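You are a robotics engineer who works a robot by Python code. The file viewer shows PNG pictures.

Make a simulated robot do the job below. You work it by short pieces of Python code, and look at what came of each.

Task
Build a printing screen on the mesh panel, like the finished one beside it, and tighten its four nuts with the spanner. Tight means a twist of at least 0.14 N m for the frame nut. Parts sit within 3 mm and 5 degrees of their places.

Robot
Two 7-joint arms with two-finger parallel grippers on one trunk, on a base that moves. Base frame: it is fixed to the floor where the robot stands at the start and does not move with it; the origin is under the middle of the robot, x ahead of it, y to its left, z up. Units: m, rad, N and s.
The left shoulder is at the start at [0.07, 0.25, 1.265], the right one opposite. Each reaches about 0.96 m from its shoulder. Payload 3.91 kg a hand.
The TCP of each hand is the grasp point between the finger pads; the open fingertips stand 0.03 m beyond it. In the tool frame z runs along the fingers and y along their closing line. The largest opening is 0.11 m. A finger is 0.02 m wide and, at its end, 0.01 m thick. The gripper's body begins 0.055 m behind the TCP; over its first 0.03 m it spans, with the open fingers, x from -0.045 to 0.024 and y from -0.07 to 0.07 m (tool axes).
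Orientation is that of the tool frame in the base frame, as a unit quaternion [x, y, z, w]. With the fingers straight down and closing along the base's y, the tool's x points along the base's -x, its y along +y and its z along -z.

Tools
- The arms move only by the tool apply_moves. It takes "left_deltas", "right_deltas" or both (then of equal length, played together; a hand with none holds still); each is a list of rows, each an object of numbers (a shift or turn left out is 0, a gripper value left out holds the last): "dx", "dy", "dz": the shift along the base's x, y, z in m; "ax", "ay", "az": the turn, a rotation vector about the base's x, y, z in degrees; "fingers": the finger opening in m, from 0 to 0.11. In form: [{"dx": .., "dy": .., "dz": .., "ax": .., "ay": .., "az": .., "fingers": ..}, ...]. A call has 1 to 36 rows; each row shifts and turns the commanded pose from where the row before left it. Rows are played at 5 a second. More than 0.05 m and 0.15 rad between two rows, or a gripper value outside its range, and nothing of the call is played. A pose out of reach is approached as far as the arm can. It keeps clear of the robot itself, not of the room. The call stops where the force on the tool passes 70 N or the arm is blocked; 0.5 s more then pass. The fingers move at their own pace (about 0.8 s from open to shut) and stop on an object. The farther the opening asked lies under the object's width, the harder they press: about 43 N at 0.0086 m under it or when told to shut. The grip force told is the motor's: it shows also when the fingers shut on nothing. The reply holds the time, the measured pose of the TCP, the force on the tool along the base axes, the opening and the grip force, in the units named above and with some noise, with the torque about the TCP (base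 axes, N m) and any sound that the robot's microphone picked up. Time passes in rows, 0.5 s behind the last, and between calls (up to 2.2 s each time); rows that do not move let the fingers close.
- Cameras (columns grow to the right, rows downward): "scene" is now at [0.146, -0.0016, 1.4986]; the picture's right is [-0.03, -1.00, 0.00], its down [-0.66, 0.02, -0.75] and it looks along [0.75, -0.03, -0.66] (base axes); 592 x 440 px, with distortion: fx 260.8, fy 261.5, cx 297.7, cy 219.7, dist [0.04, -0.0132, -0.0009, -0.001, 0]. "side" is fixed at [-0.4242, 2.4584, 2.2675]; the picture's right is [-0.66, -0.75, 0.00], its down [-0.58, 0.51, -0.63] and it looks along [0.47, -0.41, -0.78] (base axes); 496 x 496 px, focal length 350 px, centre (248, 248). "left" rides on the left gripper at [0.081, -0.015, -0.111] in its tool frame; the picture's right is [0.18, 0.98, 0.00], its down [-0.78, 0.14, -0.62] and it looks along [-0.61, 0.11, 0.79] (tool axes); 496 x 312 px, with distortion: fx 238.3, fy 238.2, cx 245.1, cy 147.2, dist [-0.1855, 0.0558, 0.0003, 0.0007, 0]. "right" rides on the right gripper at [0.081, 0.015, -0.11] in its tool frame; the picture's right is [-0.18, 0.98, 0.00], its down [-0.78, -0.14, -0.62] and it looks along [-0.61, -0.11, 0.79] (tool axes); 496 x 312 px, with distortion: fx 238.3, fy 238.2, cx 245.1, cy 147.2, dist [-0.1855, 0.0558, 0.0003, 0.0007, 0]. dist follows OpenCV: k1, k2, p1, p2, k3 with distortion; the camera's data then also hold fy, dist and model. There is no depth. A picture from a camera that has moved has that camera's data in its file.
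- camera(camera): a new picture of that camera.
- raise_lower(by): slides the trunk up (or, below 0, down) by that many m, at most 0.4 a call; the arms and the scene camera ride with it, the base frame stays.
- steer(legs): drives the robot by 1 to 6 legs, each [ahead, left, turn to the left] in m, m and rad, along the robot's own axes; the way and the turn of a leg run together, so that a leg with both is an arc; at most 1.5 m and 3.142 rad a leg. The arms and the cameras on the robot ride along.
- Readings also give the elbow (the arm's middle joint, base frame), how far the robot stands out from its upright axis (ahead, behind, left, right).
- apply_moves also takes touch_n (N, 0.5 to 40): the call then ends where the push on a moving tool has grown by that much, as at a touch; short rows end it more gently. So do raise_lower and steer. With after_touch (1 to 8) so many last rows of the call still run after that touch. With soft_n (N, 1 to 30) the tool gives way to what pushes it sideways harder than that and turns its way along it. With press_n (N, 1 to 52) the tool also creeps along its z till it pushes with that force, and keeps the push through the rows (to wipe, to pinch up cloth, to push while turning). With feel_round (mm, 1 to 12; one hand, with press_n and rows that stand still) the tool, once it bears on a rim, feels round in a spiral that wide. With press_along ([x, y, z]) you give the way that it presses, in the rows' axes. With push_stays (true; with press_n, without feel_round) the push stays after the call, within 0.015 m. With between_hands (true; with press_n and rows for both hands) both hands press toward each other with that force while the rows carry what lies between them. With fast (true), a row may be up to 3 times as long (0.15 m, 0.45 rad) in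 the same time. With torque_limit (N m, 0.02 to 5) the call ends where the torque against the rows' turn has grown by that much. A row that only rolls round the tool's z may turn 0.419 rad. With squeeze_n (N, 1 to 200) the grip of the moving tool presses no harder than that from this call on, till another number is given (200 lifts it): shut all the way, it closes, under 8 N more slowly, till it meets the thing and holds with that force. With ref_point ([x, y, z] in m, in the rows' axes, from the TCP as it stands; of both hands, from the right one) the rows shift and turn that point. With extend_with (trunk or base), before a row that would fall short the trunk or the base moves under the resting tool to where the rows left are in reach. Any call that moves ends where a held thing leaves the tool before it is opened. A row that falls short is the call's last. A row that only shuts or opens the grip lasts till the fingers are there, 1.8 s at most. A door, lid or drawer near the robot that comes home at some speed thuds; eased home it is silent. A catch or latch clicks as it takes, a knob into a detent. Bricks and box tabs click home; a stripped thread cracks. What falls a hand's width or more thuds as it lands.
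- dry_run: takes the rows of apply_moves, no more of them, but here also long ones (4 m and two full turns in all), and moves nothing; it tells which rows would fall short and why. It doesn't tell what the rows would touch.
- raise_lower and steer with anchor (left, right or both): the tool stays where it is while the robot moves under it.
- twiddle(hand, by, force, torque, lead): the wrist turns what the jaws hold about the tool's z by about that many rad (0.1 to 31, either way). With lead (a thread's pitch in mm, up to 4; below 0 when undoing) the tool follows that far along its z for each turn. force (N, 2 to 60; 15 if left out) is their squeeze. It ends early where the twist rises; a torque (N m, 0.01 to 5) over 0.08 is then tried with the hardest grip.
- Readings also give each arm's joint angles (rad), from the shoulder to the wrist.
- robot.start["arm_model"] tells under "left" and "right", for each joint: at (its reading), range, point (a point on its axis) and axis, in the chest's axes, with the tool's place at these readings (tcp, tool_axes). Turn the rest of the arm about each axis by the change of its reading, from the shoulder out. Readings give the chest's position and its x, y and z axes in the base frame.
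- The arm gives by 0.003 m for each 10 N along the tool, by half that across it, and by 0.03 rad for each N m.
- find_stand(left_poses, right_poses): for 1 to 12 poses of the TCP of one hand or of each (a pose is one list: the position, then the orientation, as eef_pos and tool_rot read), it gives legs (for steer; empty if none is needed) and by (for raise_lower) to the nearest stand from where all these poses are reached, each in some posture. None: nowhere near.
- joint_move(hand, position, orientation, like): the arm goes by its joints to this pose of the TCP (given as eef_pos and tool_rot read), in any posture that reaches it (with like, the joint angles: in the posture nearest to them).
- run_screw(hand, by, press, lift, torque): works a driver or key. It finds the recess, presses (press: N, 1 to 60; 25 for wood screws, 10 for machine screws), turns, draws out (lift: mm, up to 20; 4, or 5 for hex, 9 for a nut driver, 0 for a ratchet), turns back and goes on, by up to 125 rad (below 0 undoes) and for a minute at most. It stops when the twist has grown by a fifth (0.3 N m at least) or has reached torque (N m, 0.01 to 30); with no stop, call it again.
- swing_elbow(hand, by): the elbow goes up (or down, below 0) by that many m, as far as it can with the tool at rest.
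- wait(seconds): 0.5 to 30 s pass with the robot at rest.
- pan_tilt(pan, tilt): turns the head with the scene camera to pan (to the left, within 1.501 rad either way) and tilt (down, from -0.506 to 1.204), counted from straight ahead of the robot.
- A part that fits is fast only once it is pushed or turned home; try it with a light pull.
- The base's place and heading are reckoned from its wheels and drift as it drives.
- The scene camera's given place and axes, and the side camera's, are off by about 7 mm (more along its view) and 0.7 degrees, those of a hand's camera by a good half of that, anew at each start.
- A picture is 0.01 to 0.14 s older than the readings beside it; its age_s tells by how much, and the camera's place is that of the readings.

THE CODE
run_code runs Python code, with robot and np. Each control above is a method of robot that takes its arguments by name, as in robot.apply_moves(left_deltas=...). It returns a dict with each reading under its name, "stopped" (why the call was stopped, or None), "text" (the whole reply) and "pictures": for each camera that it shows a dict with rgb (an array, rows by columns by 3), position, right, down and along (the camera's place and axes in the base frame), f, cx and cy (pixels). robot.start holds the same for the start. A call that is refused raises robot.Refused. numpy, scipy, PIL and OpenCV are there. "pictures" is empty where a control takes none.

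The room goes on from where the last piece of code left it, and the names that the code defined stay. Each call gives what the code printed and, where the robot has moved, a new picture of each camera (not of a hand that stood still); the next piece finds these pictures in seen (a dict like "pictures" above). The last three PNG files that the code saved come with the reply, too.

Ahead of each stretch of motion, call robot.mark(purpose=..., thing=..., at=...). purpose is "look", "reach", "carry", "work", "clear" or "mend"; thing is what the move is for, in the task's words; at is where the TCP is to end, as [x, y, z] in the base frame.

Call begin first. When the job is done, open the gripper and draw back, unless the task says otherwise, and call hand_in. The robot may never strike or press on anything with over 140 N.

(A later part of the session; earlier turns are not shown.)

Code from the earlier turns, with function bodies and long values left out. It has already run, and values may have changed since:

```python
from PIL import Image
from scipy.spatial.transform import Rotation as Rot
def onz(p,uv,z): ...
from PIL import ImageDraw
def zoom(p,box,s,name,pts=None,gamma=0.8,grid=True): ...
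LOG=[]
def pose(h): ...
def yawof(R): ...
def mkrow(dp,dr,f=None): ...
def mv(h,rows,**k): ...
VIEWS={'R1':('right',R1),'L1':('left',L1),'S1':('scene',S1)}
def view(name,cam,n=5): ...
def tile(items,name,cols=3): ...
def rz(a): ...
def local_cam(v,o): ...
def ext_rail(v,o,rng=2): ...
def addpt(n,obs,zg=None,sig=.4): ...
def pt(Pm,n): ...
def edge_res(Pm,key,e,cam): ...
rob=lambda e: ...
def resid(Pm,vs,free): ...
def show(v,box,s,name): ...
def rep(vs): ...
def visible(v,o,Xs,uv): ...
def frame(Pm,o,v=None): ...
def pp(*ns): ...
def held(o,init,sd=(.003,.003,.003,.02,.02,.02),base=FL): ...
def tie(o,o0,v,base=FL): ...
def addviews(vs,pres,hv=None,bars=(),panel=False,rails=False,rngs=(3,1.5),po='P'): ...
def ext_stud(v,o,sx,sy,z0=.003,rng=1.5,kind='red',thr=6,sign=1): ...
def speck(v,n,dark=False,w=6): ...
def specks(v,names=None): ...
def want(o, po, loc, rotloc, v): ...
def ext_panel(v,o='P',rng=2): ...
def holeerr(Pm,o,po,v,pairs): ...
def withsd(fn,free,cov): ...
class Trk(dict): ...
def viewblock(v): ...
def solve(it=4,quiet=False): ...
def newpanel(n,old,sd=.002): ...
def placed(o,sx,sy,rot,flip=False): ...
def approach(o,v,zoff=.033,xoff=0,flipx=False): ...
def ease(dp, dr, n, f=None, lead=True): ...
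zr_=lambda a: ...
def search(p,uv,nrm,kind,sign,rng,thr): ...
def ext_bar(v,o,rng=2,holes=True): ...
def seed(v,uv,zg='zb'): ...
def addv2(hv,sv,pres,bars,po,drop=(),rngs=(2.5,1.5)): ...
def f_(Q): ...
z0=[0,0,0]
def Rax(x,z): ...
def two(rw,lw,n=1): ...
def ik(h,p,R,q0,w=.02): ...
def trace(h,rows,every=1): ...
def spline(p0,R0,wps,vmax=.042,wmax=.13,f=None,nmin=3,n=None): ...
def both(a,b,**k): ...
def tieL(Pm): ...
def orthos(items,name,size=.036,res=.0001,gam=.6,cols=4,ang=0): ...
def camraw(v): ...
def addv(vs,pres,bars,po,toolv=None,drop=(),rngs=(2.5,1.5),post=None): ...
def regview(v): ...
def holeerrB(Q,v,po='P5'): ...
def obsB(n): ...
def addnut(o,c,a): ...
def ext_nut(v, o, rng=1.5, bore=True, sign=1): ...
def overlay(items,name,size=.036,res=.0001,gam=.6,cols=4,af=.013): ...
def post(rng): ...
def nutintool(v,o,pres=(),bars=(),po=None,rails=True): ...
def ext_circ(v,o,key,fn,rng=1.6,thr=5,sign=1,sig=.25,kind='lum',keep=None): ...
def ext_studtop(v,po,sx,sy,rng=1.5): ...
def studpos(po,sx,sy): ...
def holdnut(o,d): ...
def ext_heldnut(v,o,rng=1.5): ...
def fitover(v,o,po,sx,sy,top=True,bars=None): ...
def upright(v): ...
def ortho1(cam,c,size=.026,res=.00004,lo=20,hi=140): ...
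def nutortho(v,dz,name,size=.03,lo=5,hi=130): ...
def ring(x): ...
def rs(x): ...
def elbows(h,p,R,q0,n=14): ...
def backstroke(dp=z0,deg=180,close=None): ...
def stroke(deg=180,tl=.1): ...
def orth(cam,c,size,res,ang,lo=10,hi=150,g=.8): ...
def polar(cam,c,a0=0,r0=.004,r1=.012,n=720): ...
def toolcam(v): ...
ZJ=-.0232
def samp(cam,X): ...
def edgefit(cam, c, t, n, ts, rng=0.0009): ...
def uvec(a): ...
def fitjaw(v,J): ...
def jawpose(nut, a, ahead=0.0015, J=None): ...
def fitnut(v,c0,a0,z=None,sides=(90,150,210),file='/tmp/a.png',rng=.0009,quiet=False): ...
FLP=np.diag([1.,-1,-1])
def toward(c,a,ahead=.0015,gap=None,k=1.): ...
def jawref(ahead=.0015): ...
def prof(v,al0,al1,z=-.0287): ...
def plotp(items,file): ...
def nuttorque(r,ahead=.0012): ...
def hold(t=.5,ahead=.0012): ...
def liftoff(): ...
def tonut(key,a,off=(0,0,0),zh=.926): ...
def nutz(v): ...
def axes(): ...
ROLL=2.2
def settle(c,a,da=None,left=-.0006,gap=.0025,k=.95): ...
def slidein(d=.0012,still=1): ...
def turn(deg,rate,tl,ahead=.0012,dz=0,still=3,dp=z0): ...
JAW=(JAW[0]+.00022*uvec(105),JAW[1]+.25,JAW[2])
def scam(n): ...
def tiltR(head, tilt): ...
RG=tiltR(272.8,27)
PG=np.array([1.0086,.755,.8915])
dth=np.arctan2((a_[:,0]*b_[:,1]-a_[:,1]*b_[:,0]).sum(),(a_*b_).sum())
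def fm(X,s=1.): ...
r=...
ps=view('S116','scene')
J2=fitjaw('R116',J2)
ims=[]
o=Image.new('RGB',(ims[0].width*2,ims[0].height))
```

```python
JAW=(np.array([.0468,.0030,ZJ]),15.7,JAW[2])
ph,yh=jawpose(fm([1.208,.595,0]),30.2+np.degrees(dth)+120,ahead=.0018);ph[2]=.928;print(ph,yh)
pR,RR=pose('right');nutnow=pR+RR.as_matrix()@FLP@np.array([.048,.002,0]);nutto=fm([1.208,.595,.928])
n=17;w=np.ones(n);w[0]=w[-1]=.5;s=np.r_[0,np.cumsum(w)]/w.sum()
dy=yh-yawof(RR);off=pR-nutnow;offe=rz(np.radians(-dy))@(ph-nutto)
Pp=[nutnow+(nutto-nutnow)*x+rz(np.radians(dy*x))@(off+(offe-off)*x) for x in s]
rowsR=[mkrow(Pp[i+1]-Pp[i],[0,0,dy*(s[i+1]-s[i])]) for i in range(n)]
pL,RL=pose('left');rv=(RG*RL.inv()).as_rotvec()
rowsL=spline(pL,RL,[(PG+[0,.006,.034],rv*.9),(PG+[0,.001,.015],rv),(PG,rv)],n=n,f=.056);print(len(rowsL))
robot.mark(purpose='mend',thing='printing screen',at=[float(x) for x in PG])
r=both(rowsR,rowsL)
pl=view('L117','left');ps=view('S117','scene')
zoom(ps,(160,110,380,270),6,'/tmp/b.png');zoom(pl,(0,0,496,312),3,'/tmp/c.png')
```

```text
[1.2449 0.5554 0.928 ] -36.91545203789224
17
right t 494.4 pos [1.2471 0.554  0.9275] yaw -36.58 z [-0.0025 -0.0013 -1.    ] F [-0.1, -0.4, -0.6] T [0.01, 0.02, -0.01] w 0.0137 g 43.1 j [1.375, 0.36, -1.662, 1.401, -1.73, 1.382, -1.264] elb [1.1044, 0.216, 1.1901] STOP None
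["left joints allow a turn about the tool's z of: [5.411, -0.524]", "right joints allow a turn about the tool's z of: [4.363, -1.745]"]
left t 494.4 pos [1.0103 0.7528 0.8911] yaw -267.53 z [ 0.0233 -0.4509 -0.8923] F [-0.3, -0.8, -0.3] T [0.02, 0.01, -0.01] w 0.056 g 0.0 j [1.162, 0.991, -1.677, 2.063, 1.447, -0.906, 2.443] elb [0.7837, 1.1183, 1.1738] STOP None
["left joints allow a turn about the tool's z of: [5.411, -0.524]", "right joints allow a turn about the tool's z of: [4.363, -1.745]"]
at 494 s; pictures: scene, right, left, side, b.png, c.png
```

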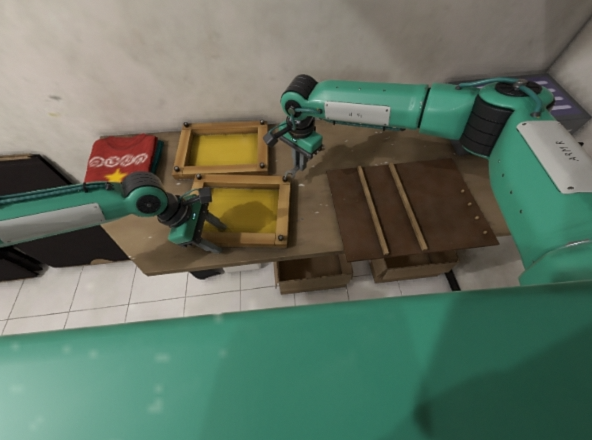

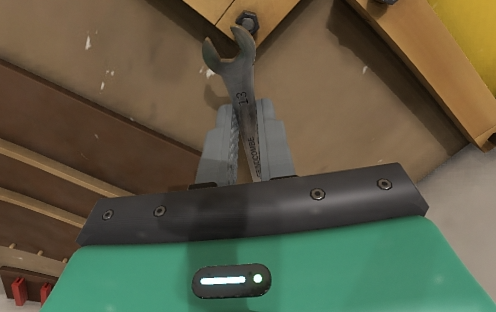

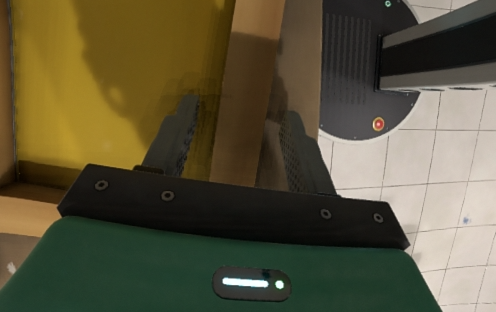

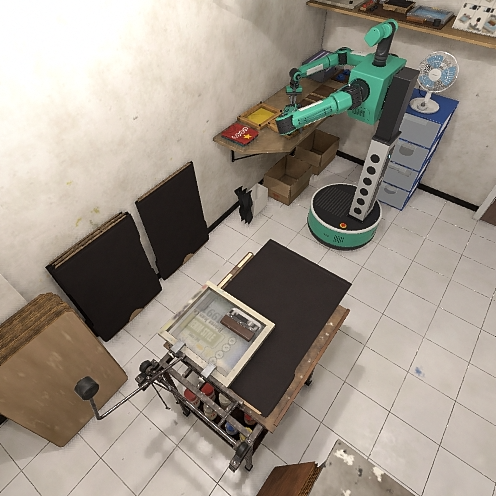

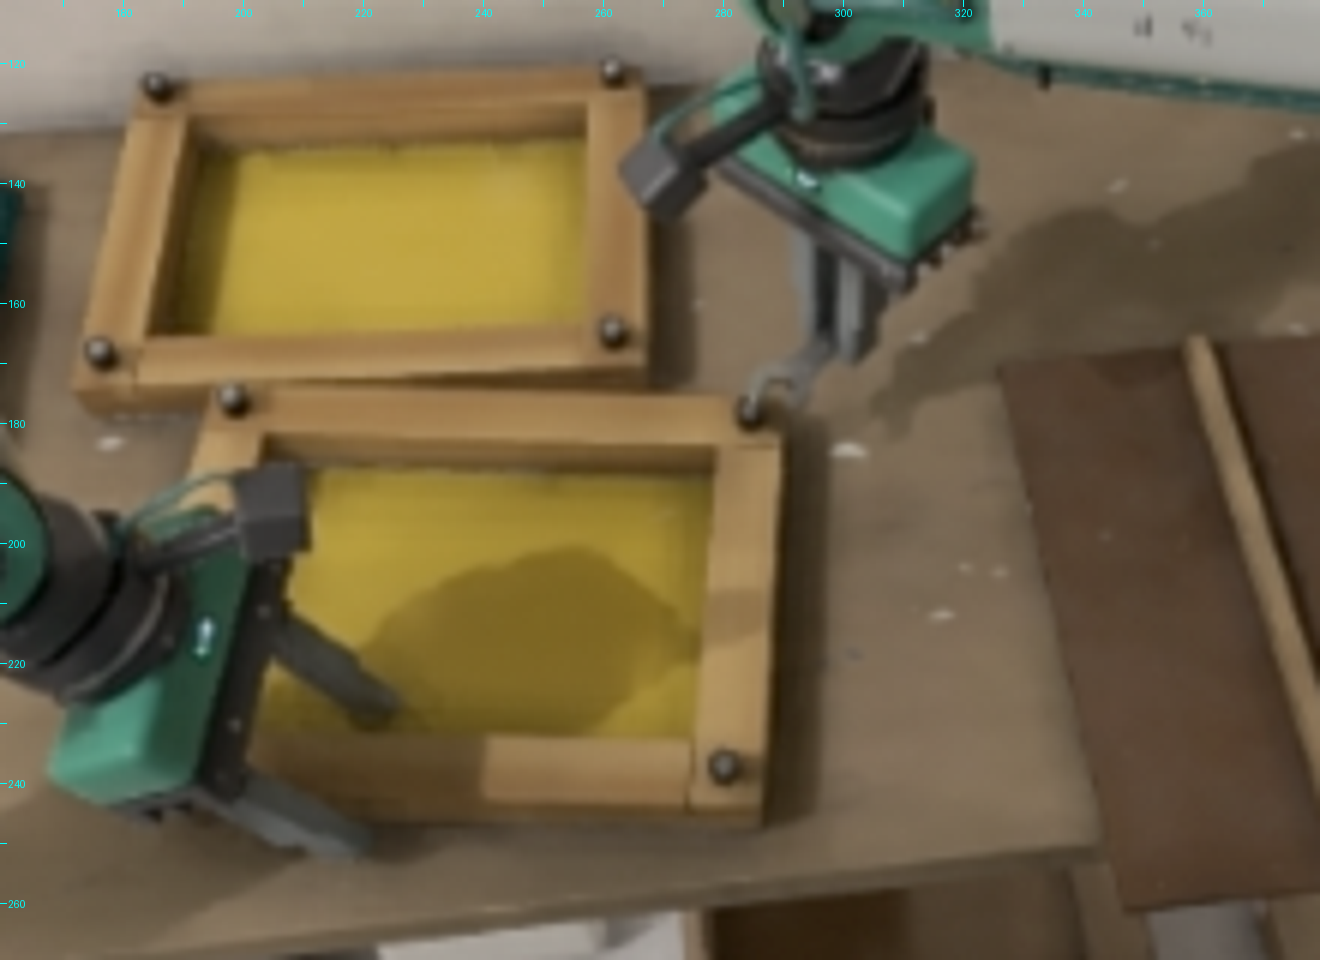

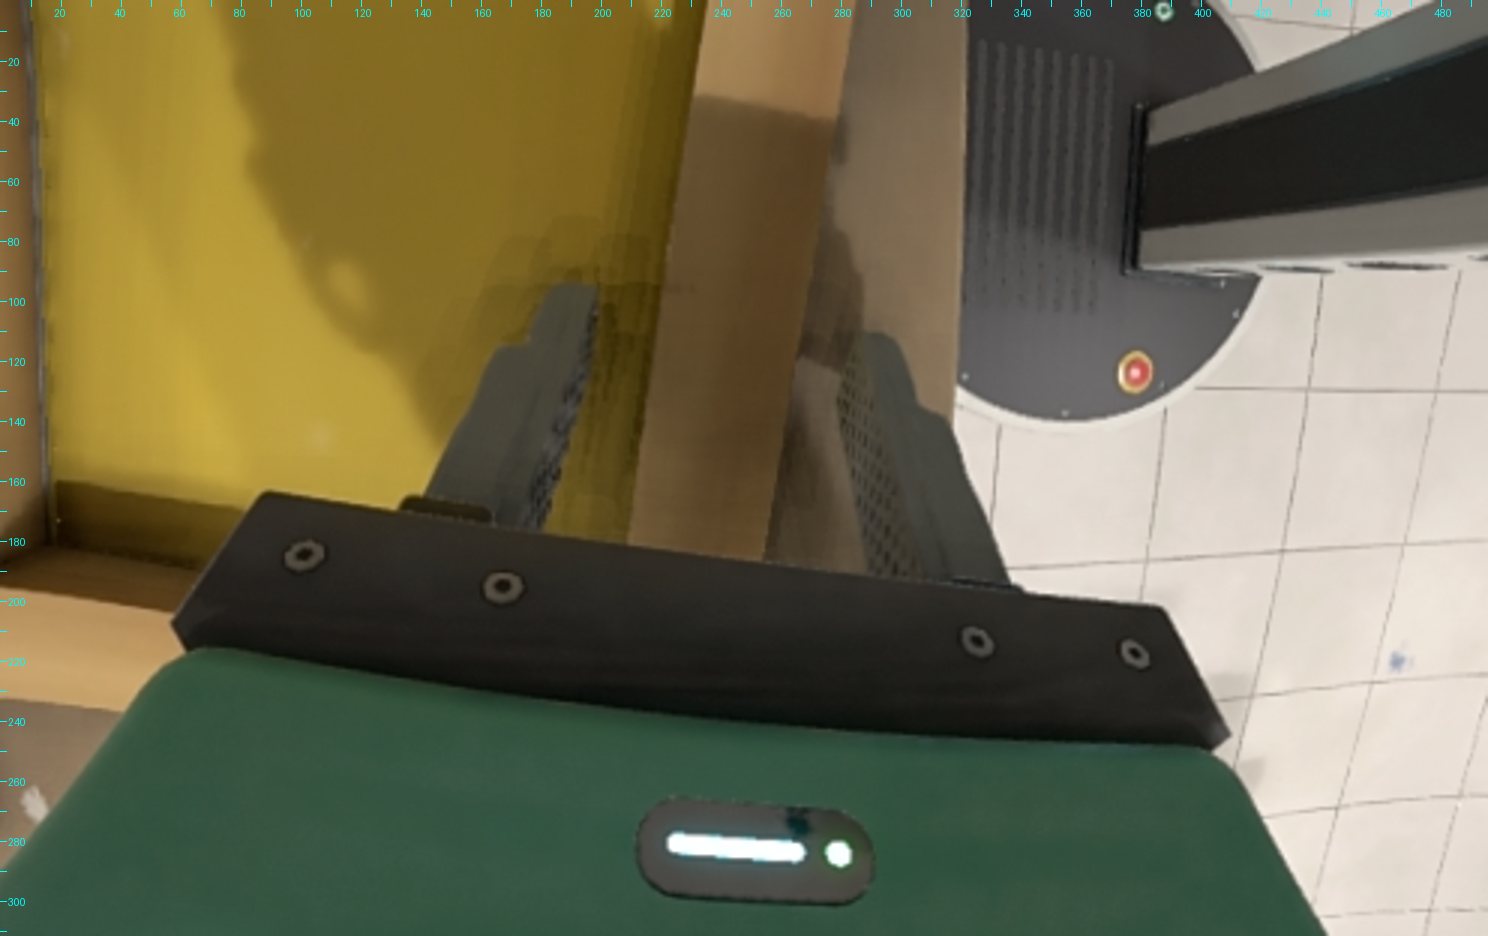

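```python
cl=camraw('L117')
E={nm:onz(cl,np.array(uv_,float),.8768) for nm,uv_ in [('i0',(233,2)),('i1',(209,178)),('o0',(283.5,2)),('o1',(253.5,184))]}
print(E)
pL,RL=pose('left');c0=(E['i0']+E['o0'])/2;c1=(E['i1']+E['o1'])/2;t=(c1-c0)/np.linalg.norm(c1-c0);nrm=np.cross([0,0,1.],t)
offs=(c1-(pL+.02*RL.as_matrix()[:,2]))@nrm;hd=np.degrees(np.arctan2(t[1],t[0]));print('offset',offs,'bar heading',hd,'hand',yawof(RL)+360)
```

```text
{'i0': array([1.0309, 0.6727, 0.8768]), 'i1': array([1.024 , 0.7832, 0.8768]), 'o0': array([1.0008, 0.6649, 0.8768]), 'o1': array([0.9944, 0.7819, 0.8768])}
offset -0.0007050436383010831 bar heading 93.34488350276747 hand 92.4744420210792
at 494 s; pictures: none, as the robot has not moved
```

```python
pL,RL=pose('left');PG2=fm(pL)
robot.mark(purpose='mend',thing='printing screen',at=[float(x) for x in PG2])
r=mv('left',[mkrow(offs*nrm,[0,0,.5],0.)],squeeze_n=200)
r=mv('left',[mkrow(z0,z0,0.)]*2) if r['left_grip_force']<30 else r
print(r['left_width'],r['left_grip_force'])
if .024<r['left_width']<.033 and r['left_grip_force']>30:
    pL,RL=pose('left');PG2=fm(pL);n=7;w=np.ones(n);w[0]=w[-1]=.5;w/=w.sum()
    r=mv('left',[mkrow((PG2-pL)*x,[0,0,np.degrees(dth)*x]) for x in w])
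pr=view('R118','right');ps=view('S118','scene')
zoom(ps,(160,110,380,270),6,'/tmp/b.png');zoom(pr,(150,0,350,120),7,'/tmp/c.png')
```

```text
left t 495.0 pos [1.0105 0.7524 0.8911] yaw -266.80 z [ 0.0277 -0.4546 -0.8903] F [-0.5, -0.3, 1.0] T [0.16, -0.08, -0.1] w 0.0289 g 42.8 j [1.161, 0.991, -1.676, 2.065, 1.445, -0.904, 2.456] elb [0.7837, 1.1183, 1.1738] STOP None
["left joints allow a turn about the tool's z of: [5.411, -0.524]"]
0.0289 42.8
left t 496.8 pos [0.9841 0.709  0.8905] yaw -257.95 z [ 0.0962 -0.4408 -0.8924] F [0.8, 1.1, -0.5] T [-0.03, 0.13, 0.06] w 0.0289 g 43.4 j [1.103, 0.944, -1.669, 2.182, 1.182, -0.897, 2.862] elb [0.7961, 1.1095, 1.1503] STOP None
["left joints allow a turn about the tool's z of: [6.283, -0.175]"]
at 497 s; pictures: scene, left, side, b.png, c.png
```

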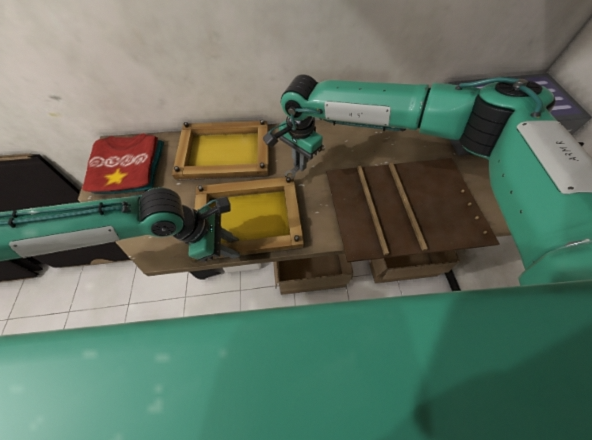

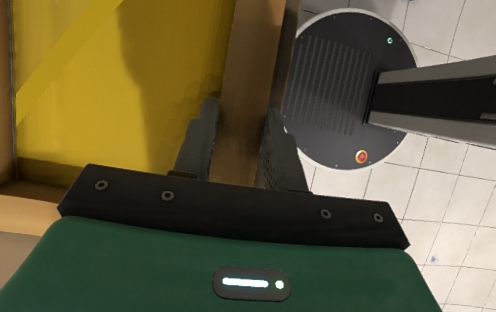

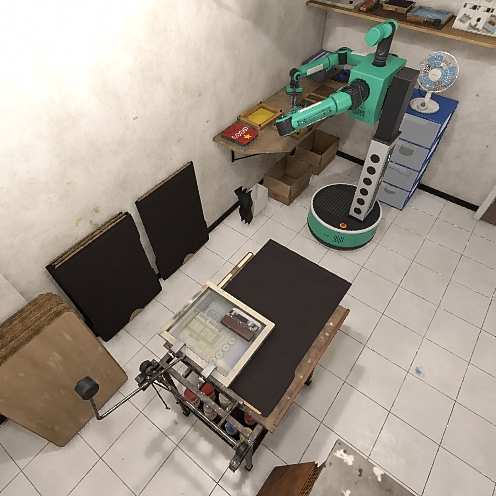

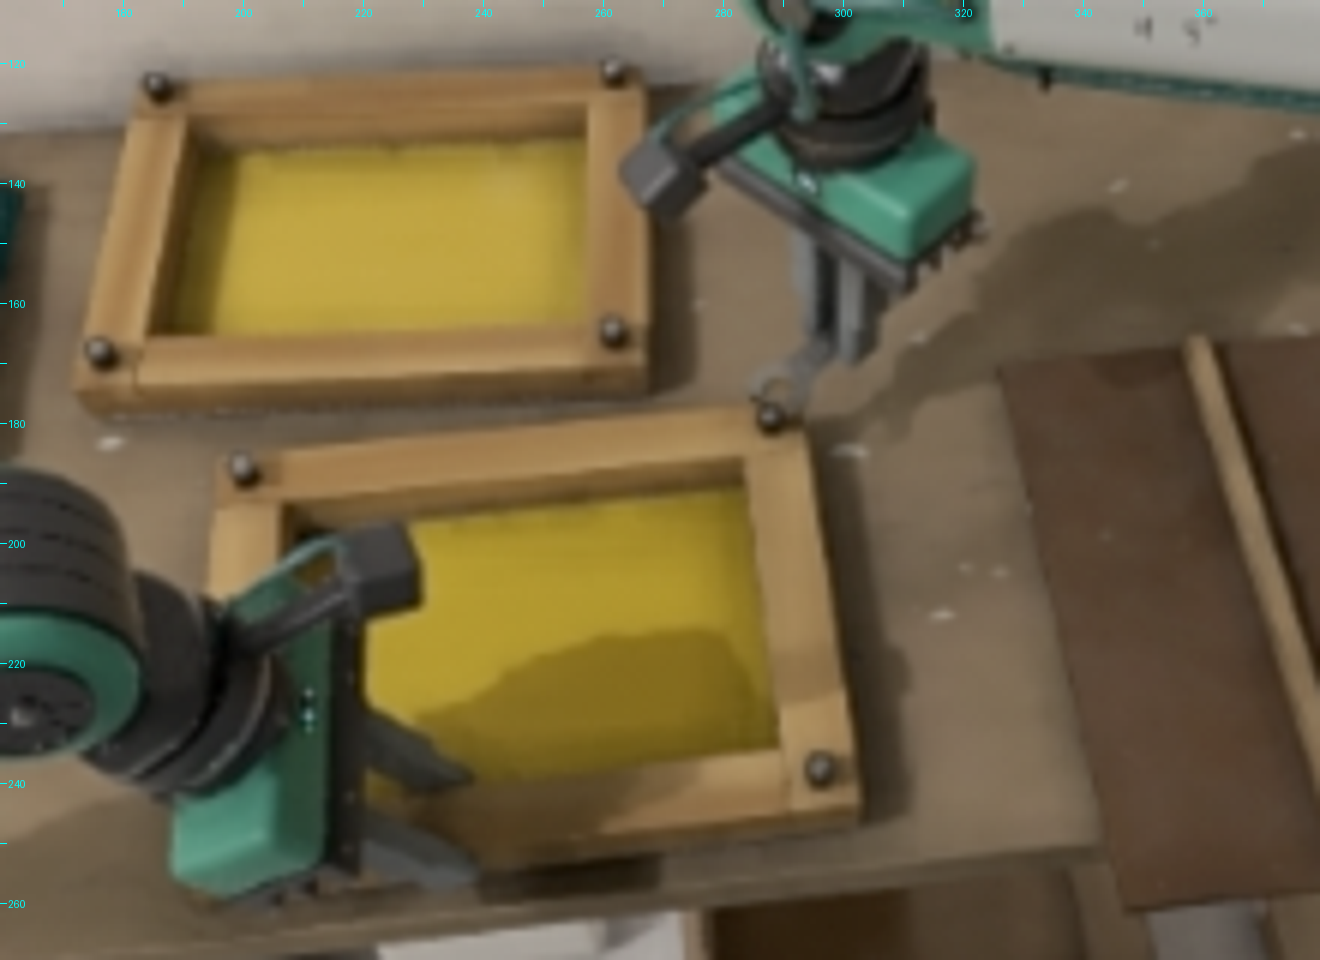

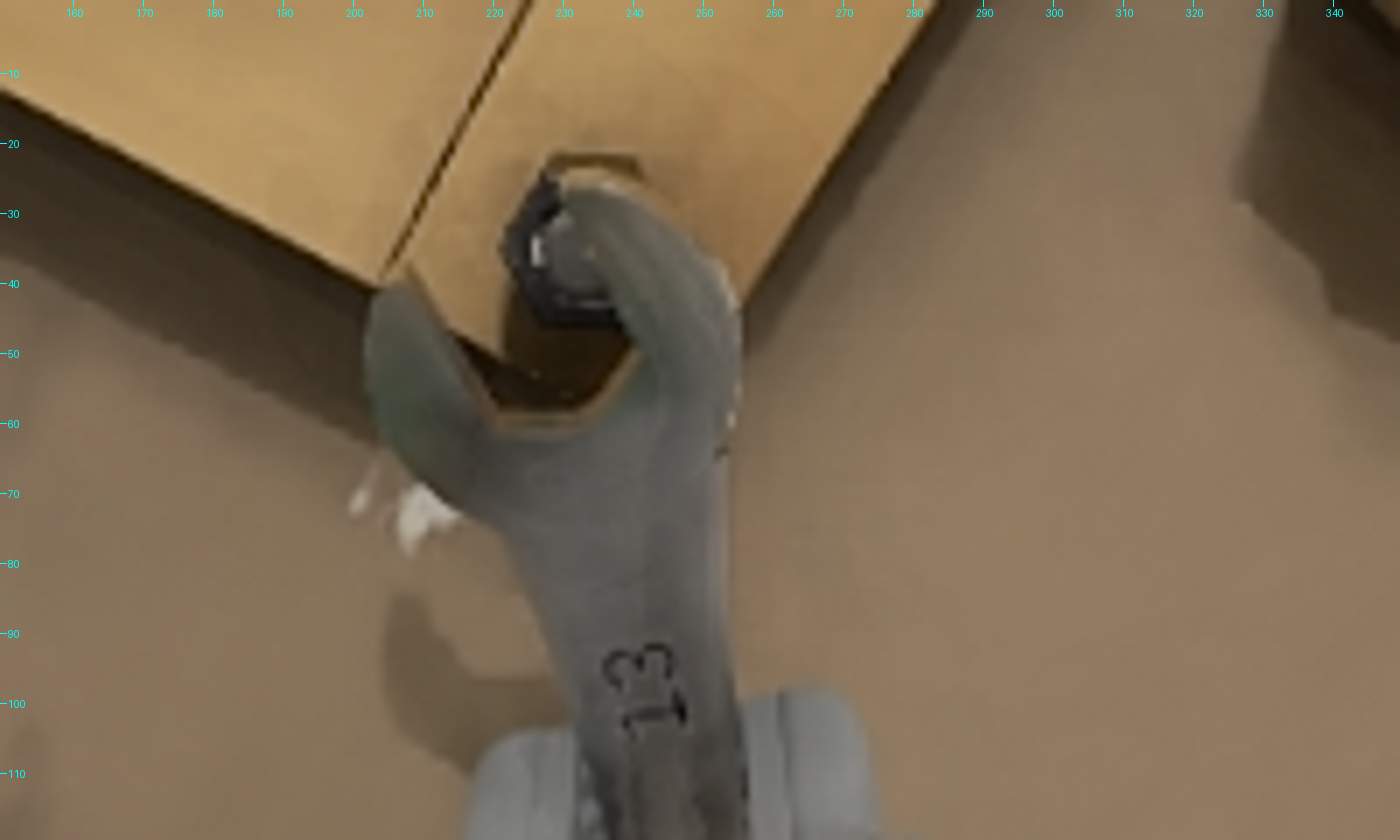

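```python
pr=view('R118','right',12)
cam=toolcam('R118');z=nutz('R118');X=onz(cam,np.array([231.5,35.]),z+.0008);print(z,X)
im,f=orth(cam,np.array([.049,0,z]),(.036,.036),.00004,0,5,110,.7);im.save('/tmp/b.png')
c,a=fitnut('R118',X,15,sides=(90,150))
c2,a2=fitnut('R118',X,15,sides=(30,90),file=None)
```

```text
-0.03945824526217182 [ 0.051   0.0001 -0.0387]
R118 nut ahead 4.45 left -4.42 ang -3.21 dr 0.00 rms 0.12 n 17 gap 10.8
R118 nut ahead 2.64 left -4.41 ang 0.89 dr 0.00 rms 0.05 n 16 gap 10.8
at 497 s; pictures: b.png, a.png
```

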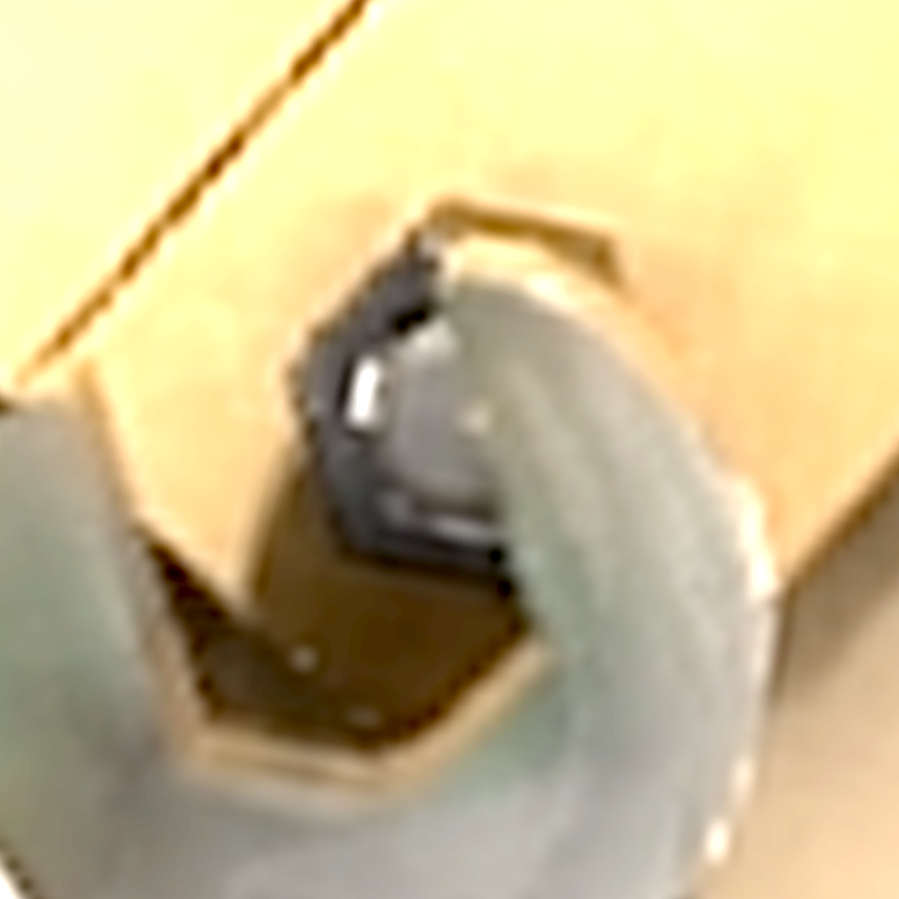

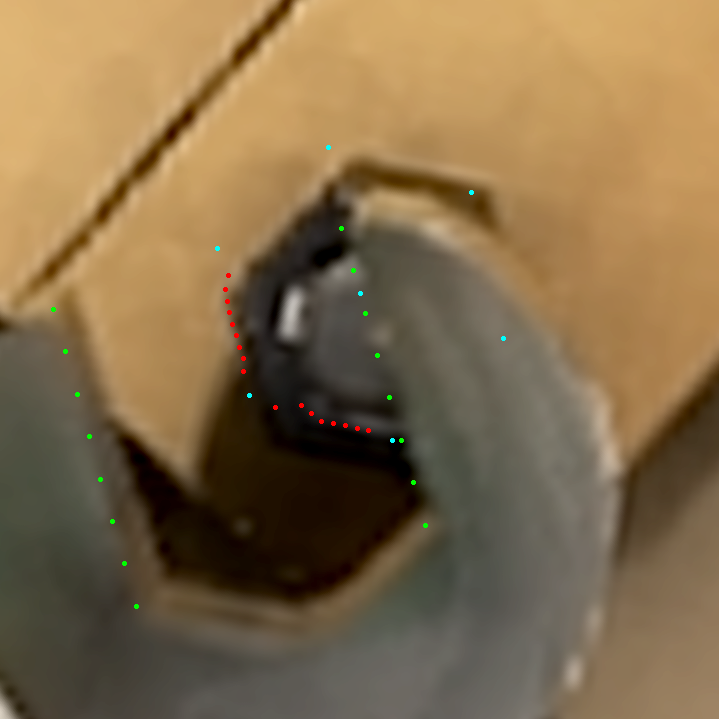

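```python
c=np.array([.0504,-.0006,z]);a=16.3
ax_,lf=axes()
robot.mark(purpose='reach',thing='frame nut',at=[float(x) for x in pose('right')[0]+toward(c,a,.0016)[0]+[0,0,-.017]])
r=settle(c,a,da=.4,left=-.0008,gap=.003)
pr=view('R119','right',12)
cam=toolcam('R119');z=nutz('R119')
c0=JAW[0]+.0016*uvec(JAW[1])-.0008*uvec(JAW[1]+90)
im,f=orth(cam,np.array([.049,0,z]),(.036,.036),.00004,0,5,140,.7);im.save('/tmp/b.png')
c2,a2=fitnut('R119',c0,16,sides=(30,90))
```

```text
[ 0.0004  0.0035 -0.0078] 0.4
right t 497.7 pos [1.2471 0.5584 0.9192] yaw -36.12 z [ 0.008   0.0373 -0.9993] F [-0.3, 0.6, -0.5] T [0.01, 0.01, 0.0] w 0.0137 g 42.9 j [1.358, 0.365, -1.655, 1.403, -1.742, 1.342, -1.272] elb [1.1061, 0.2136, 1.184] STOP None
["right joints allow a turn about the tool's z of: [4.363, -1.745]"]
R119 nut ahead 3.98 left -2.01 ang -0.79 dr 0.00 rms 0.13 n 16 gap 2.9
at 498 s; pictures: scene, right, side, b.png, a.png
```

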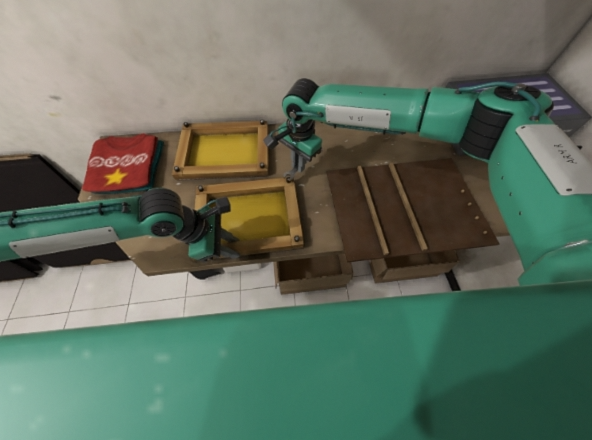

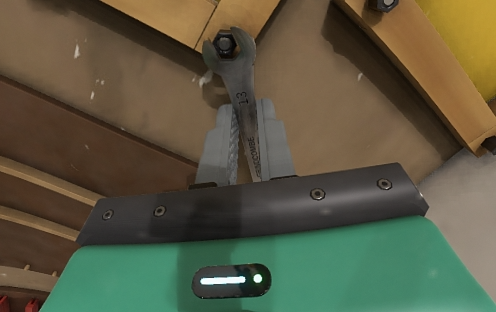

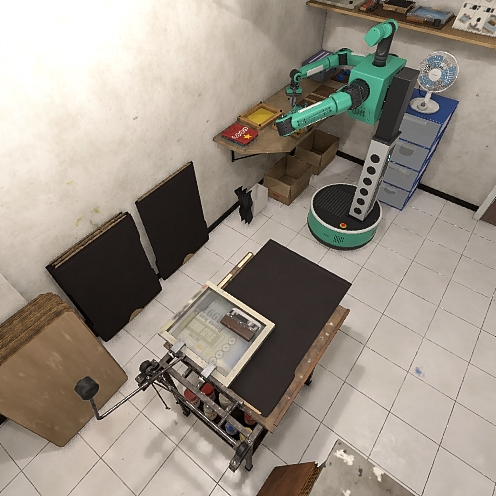

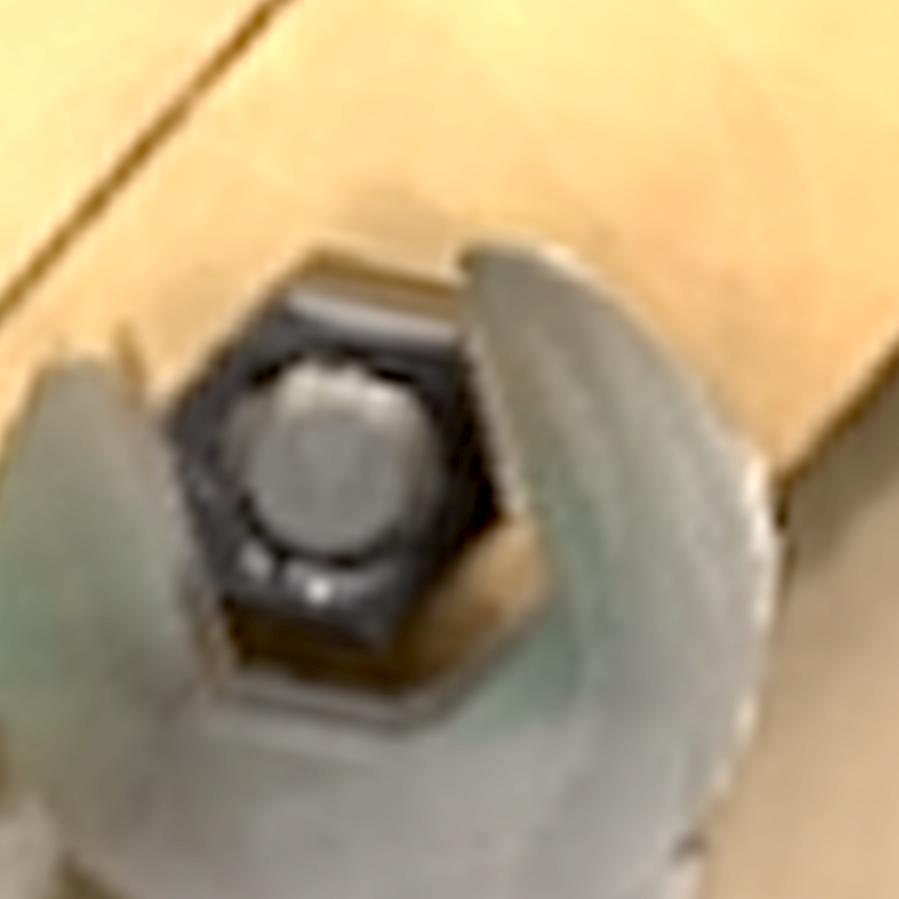

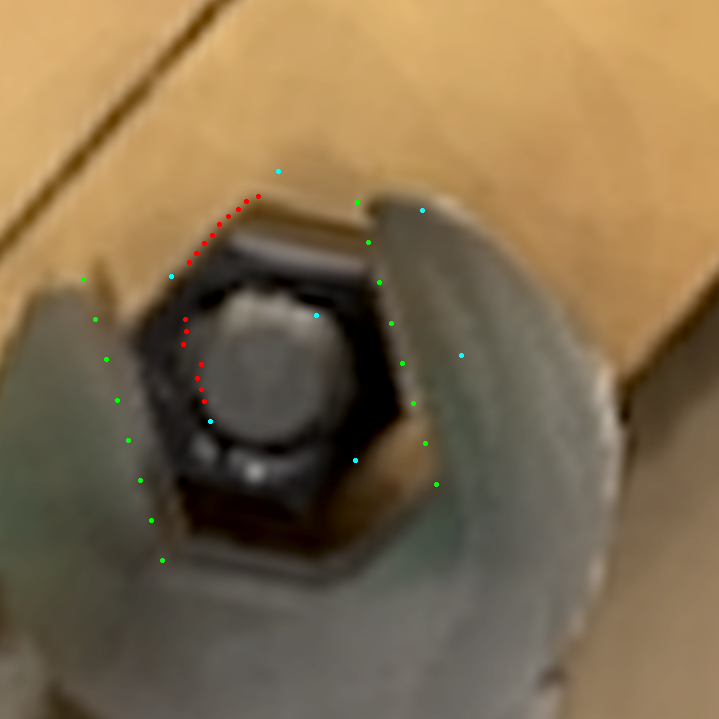

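```python
ims=[]
for v,J in [('R110',(np.array([.0481,.0028,ZJ]),15.24,JAW[2])),('R119',JAW)]:
    cam=toolcam(v);z_=nutz(v);cc=np.array([J[0][0]+.001,J[0][1],z_]);im,f=orth(cam,cc,(.029,.029),.00004,0,5,160,.7);d=ImageDraw.Draw(im);m_=im.width/2
    for k in range(-14,15,1):
        d.line([m_-k/.04,0,m_-k/.04,8 if k%5 else 16],fill='cyan');d.line([0,m_-k/.04,8 if k%5 else 16,m_-k/.04],fill='cyan')
    ims.append(im);print(v,z_,VIEWS[v][1]['st']['right_eef_pos'])
o=Image.new('RGB',(ims[0].width*2,ims[0].height));o.paste(ims[0],(0,0));o.paste(ims[1],(ims[0].width,0));o.save('/tmp/b.png')
c2,a2=fitnut('R119',np.array([.04813,.0045,0]),16,sides=(150,210,30),rng=.0005)
for L in LOG[-8:]: print(L['time'],L['right_eef_pos'],L['right_tool_rot'])
```

```text
R110 -0.03166909896130119 [1.1206, 0.5256, 0.9195]
R119 -0.03164717918363101 [1.2471, 0.5584, 0.9192]
R119 nut ahead 2.75 left -0.10 ang 0.93 dr 0.07 rms 0.12 n 25 gap 2.9
484.8 [1.1229, 0.5253, 0.9104] [0.973, 0.231, -0.001, -0.001]
487.8 [1.1612, 0.5822, 0.9099] [1.0, -0.03, -0.001, 0.004]
489.3 [1.1612, 0.5825, 0.9098] [0.996, 0.09, 0.003, -0.001]
490.5 [1.1614, 0.5808, 0.927] [0.992, 0.124, 0.002, -0.001]
494.4 [1.2471, 0.554, 0.9275] [0.314, 0.95, -0.001, -0.001]
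495.0 [1.2466, 0.5538, 0.9274] [0.314, 0.949, -0.001, -0.002]
496.8 [1.2466, 0.554, 0.9275] [0.314, 0.949, -0.001, -0.002]
497.7 [1.2471, 0.5584, 0.9192] [0.31, 0.951, 0.019, -0.002]
at 498 s; pictures: b.png, a.png
```

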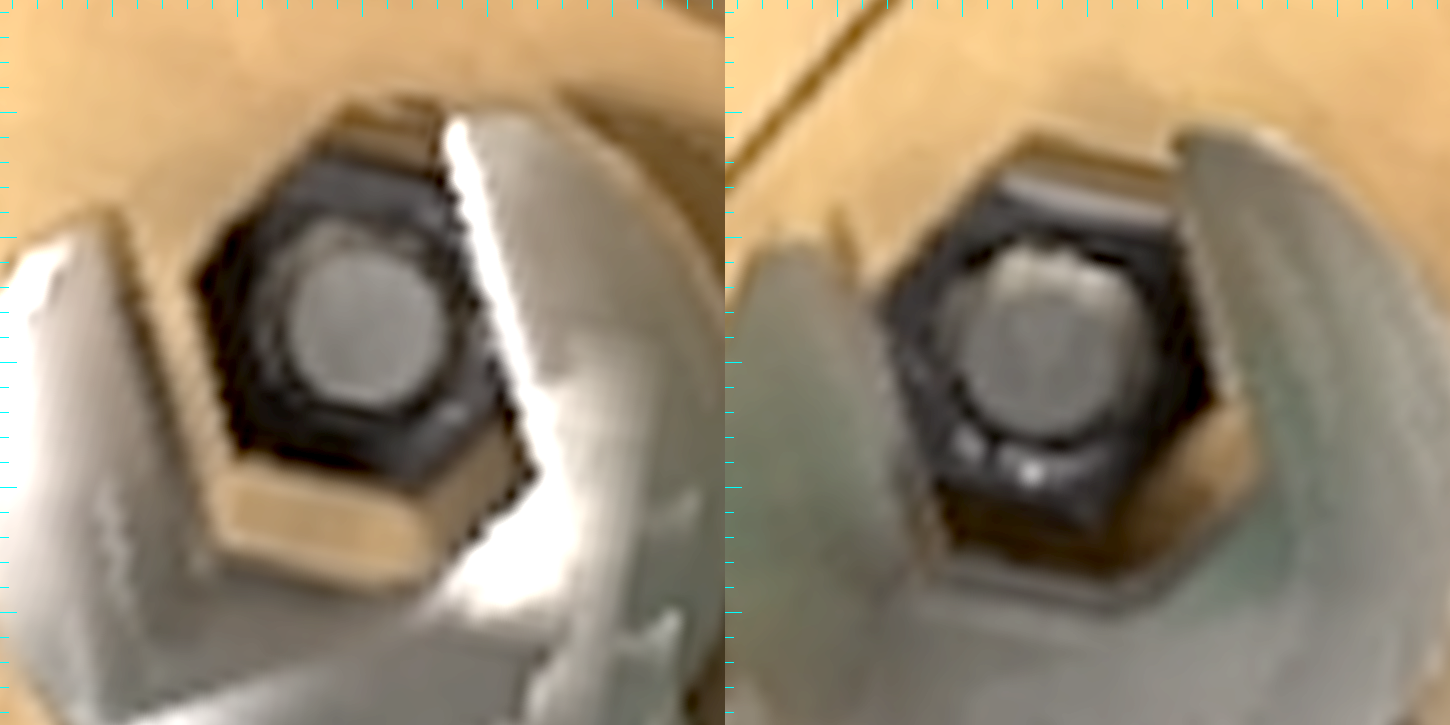

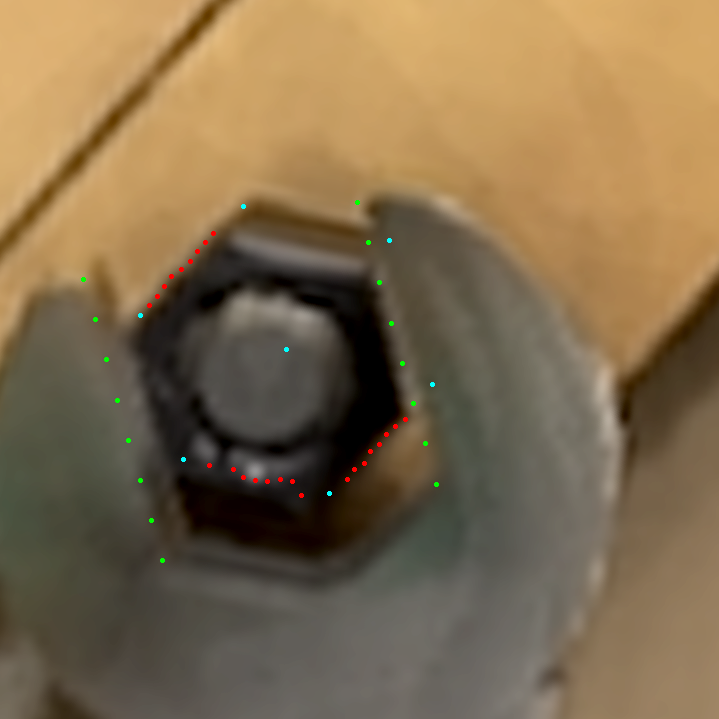

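```python
ax_,lf=axes()
r=mv('right',[mkrow(lf*.001+[0,0,-.0005],z0),mkrow(lf*.0006+[0,0,-.0008],z0)])
def cmp(v):
    ims=[]
    for v_,J in [('R110',(np.array([.0481,.0028,ZJ]),15.24,JAW[2])),(v,JAW)]:
        cam=toolcam(v_);z_=nutz(v_);cc=np.array([J[0][0]+.001,J[0][1],z_]);im,f=orth(cam,cc,(.029,.029),.00004,0,5,160,.7);ims.append(im);print(v_,z_)
    o=Image.new('RGB',(ims[0].width*2,ims[0].height));o.paste(ims[0],(0,0));o.paste(ims[1],(ims[0].width,0));o.save('/tmp/b.png')
view('R120','right',12);cmp('R120')
```

```text
right t 498.3 pos [1.2475 0.5567 0.9197] yaw -36.12 z [ 0.008   0.0373 -0.9993] F [0.1, 0.2, -0.5] T [-0.01, 0.04, 0.01] w 0.0137 g 43.0 j [1.358, 0.367, -1.655, 1.405, -1.742, 1.342, -1.274] elb [1.1048, 0.2101, 1.1833] STOP None
["right joints allow a turn about the tool's z of: [4.363, -1.745]"]
R110 -0.03166909896130119
R120 -0.0321475441339977
at 498 s; pictures: scene, side, b.png
```

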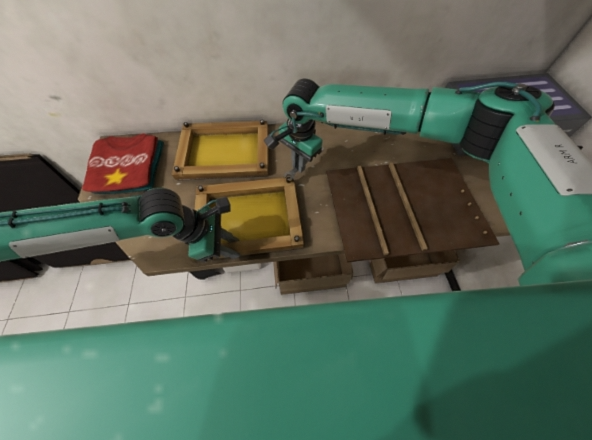

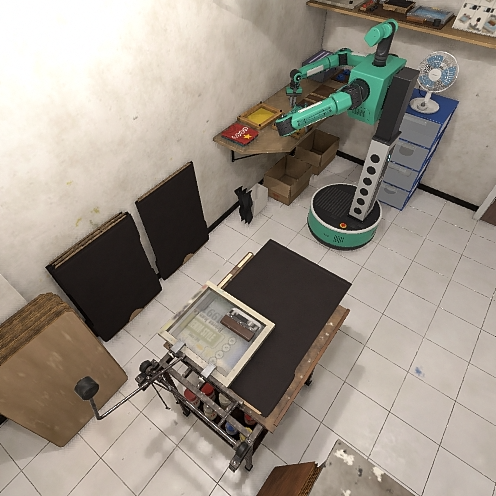

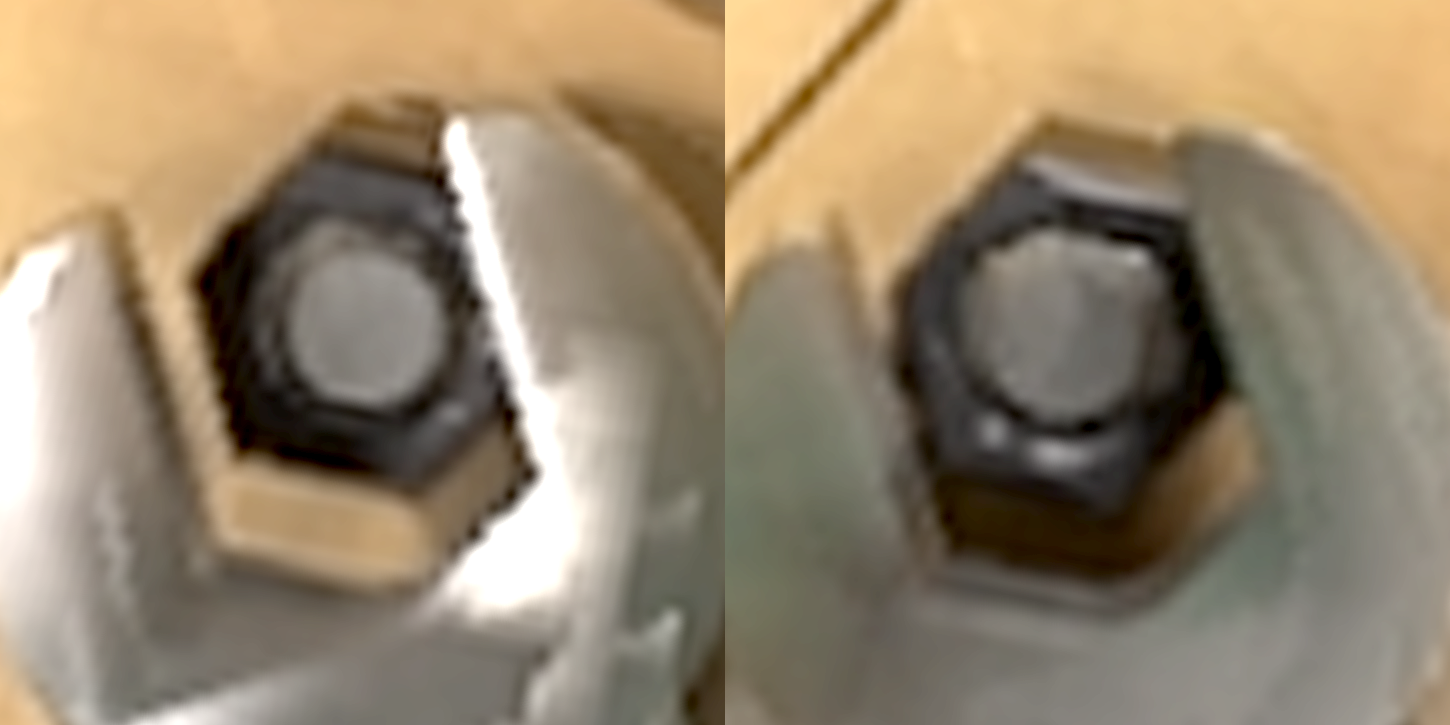

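```python
ax_,lf=axes()
rows=[mkrow(lf*.0005,z0),mkrow(lf*.0003,z0),mkrow(z0,z0),mkrow(z0,z0)]+[mkrow(-lf*.00033,z0)]*4+[mkrow(z0,ax_*ROLL/2)]*2+[mkrow(z0,z0)]
r=mv('right',rows,press_n=2.5,push_stays=True,ref_point=jawref(.0012));print(r['left_contact_force'])
view('R121','right',12);cmp('R121')
```

```text
right t 500.9 pos [1.2466 0.5579 0.9119] yaw -36.47 z [-0.0044 -0.0006 -1.    ] F [0.1, -0.2, -0.7] T [0.03, 0.02, 0.02] w 0.0137 g 43.3 j [1.354, 0.344, -1.669, 1.375, -1.74, 1.365, -1.271] elb [1.1052, 0.2206, 1.1829] STOP None
["right joints allow a turn about the tool's z of: [4.363, -1.571]"]
[-0.5, -1.0, 1.1]
R110 -0.03166909896130119
R121 -0.02385816281245504
at 501 s; pictures: scene, right, side, b.png
```

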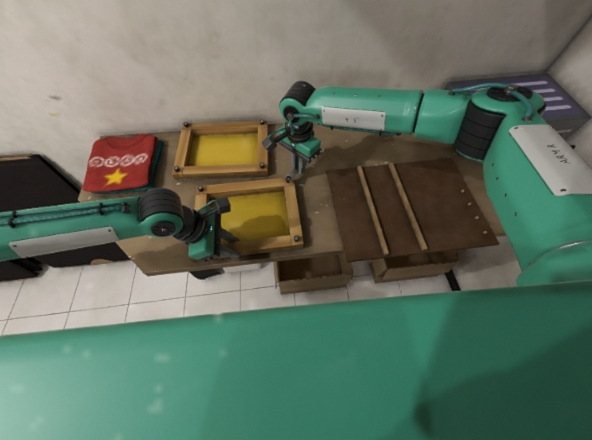

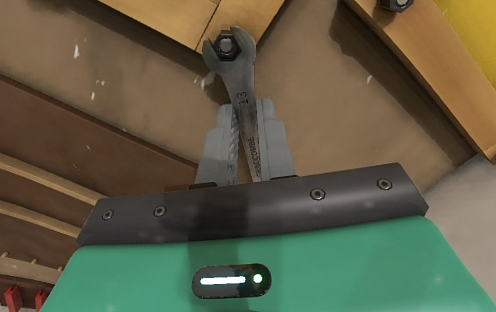

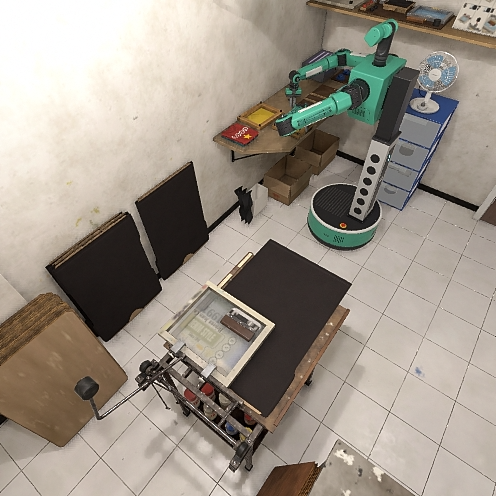

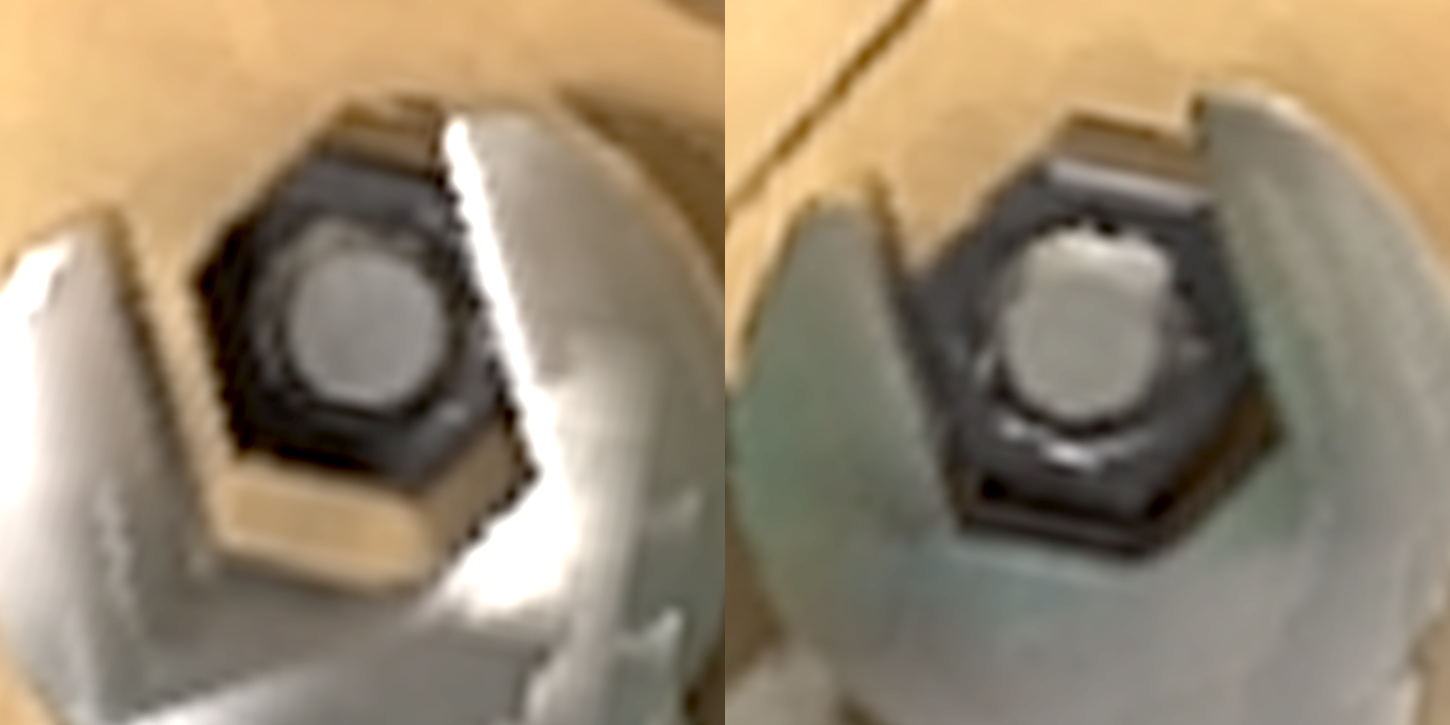

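```python
robot.mark(purpose='work',thing='frame nut',at=[float(x) for x in np.array([1.205,.582,.910])+rz(np.radians(-75))@(pose('right')[0]-[1.205,.582,.9119])])
r=turn(50,6,.45,ahead=.0018,dz=-.0018,still=0)
view('R122','right',5);cmp('R122');print(r['left_torque'])
```

```text
right t 503.9 pos [1.2124 0.5344 0.9107] yaw -85.79 z [-0.0059  0.0054 -1.    ] F [-1.0, -3.0, 3.1] T [0.07, 0.22, 0.33] w 0.0137 g 43.0 j [1.311, 0.429, -1.628, 1.538, -1.801, 1.395, -0.339] elb [1.0964, 0.1845, 1.1717] STOP None
["right joints allow a turn about the tool's z of: [3.84, -2.618]"]
  yaw -85.79 nut twist 0.260 (with mean force 0.260) [-1.  -3.   3.1] [-1.  -3.   3.1] [0.07 0.22 0.33]
  left [1.4, 2.2, 0.3] None [0.9847, 0.7092, 0.8903]
R110 -0.03166909896130119
R122 -0.022791198101163406
[0.05, 0.03, 0.06]
at 504 s; pictures: scene, right, side, b.png
```

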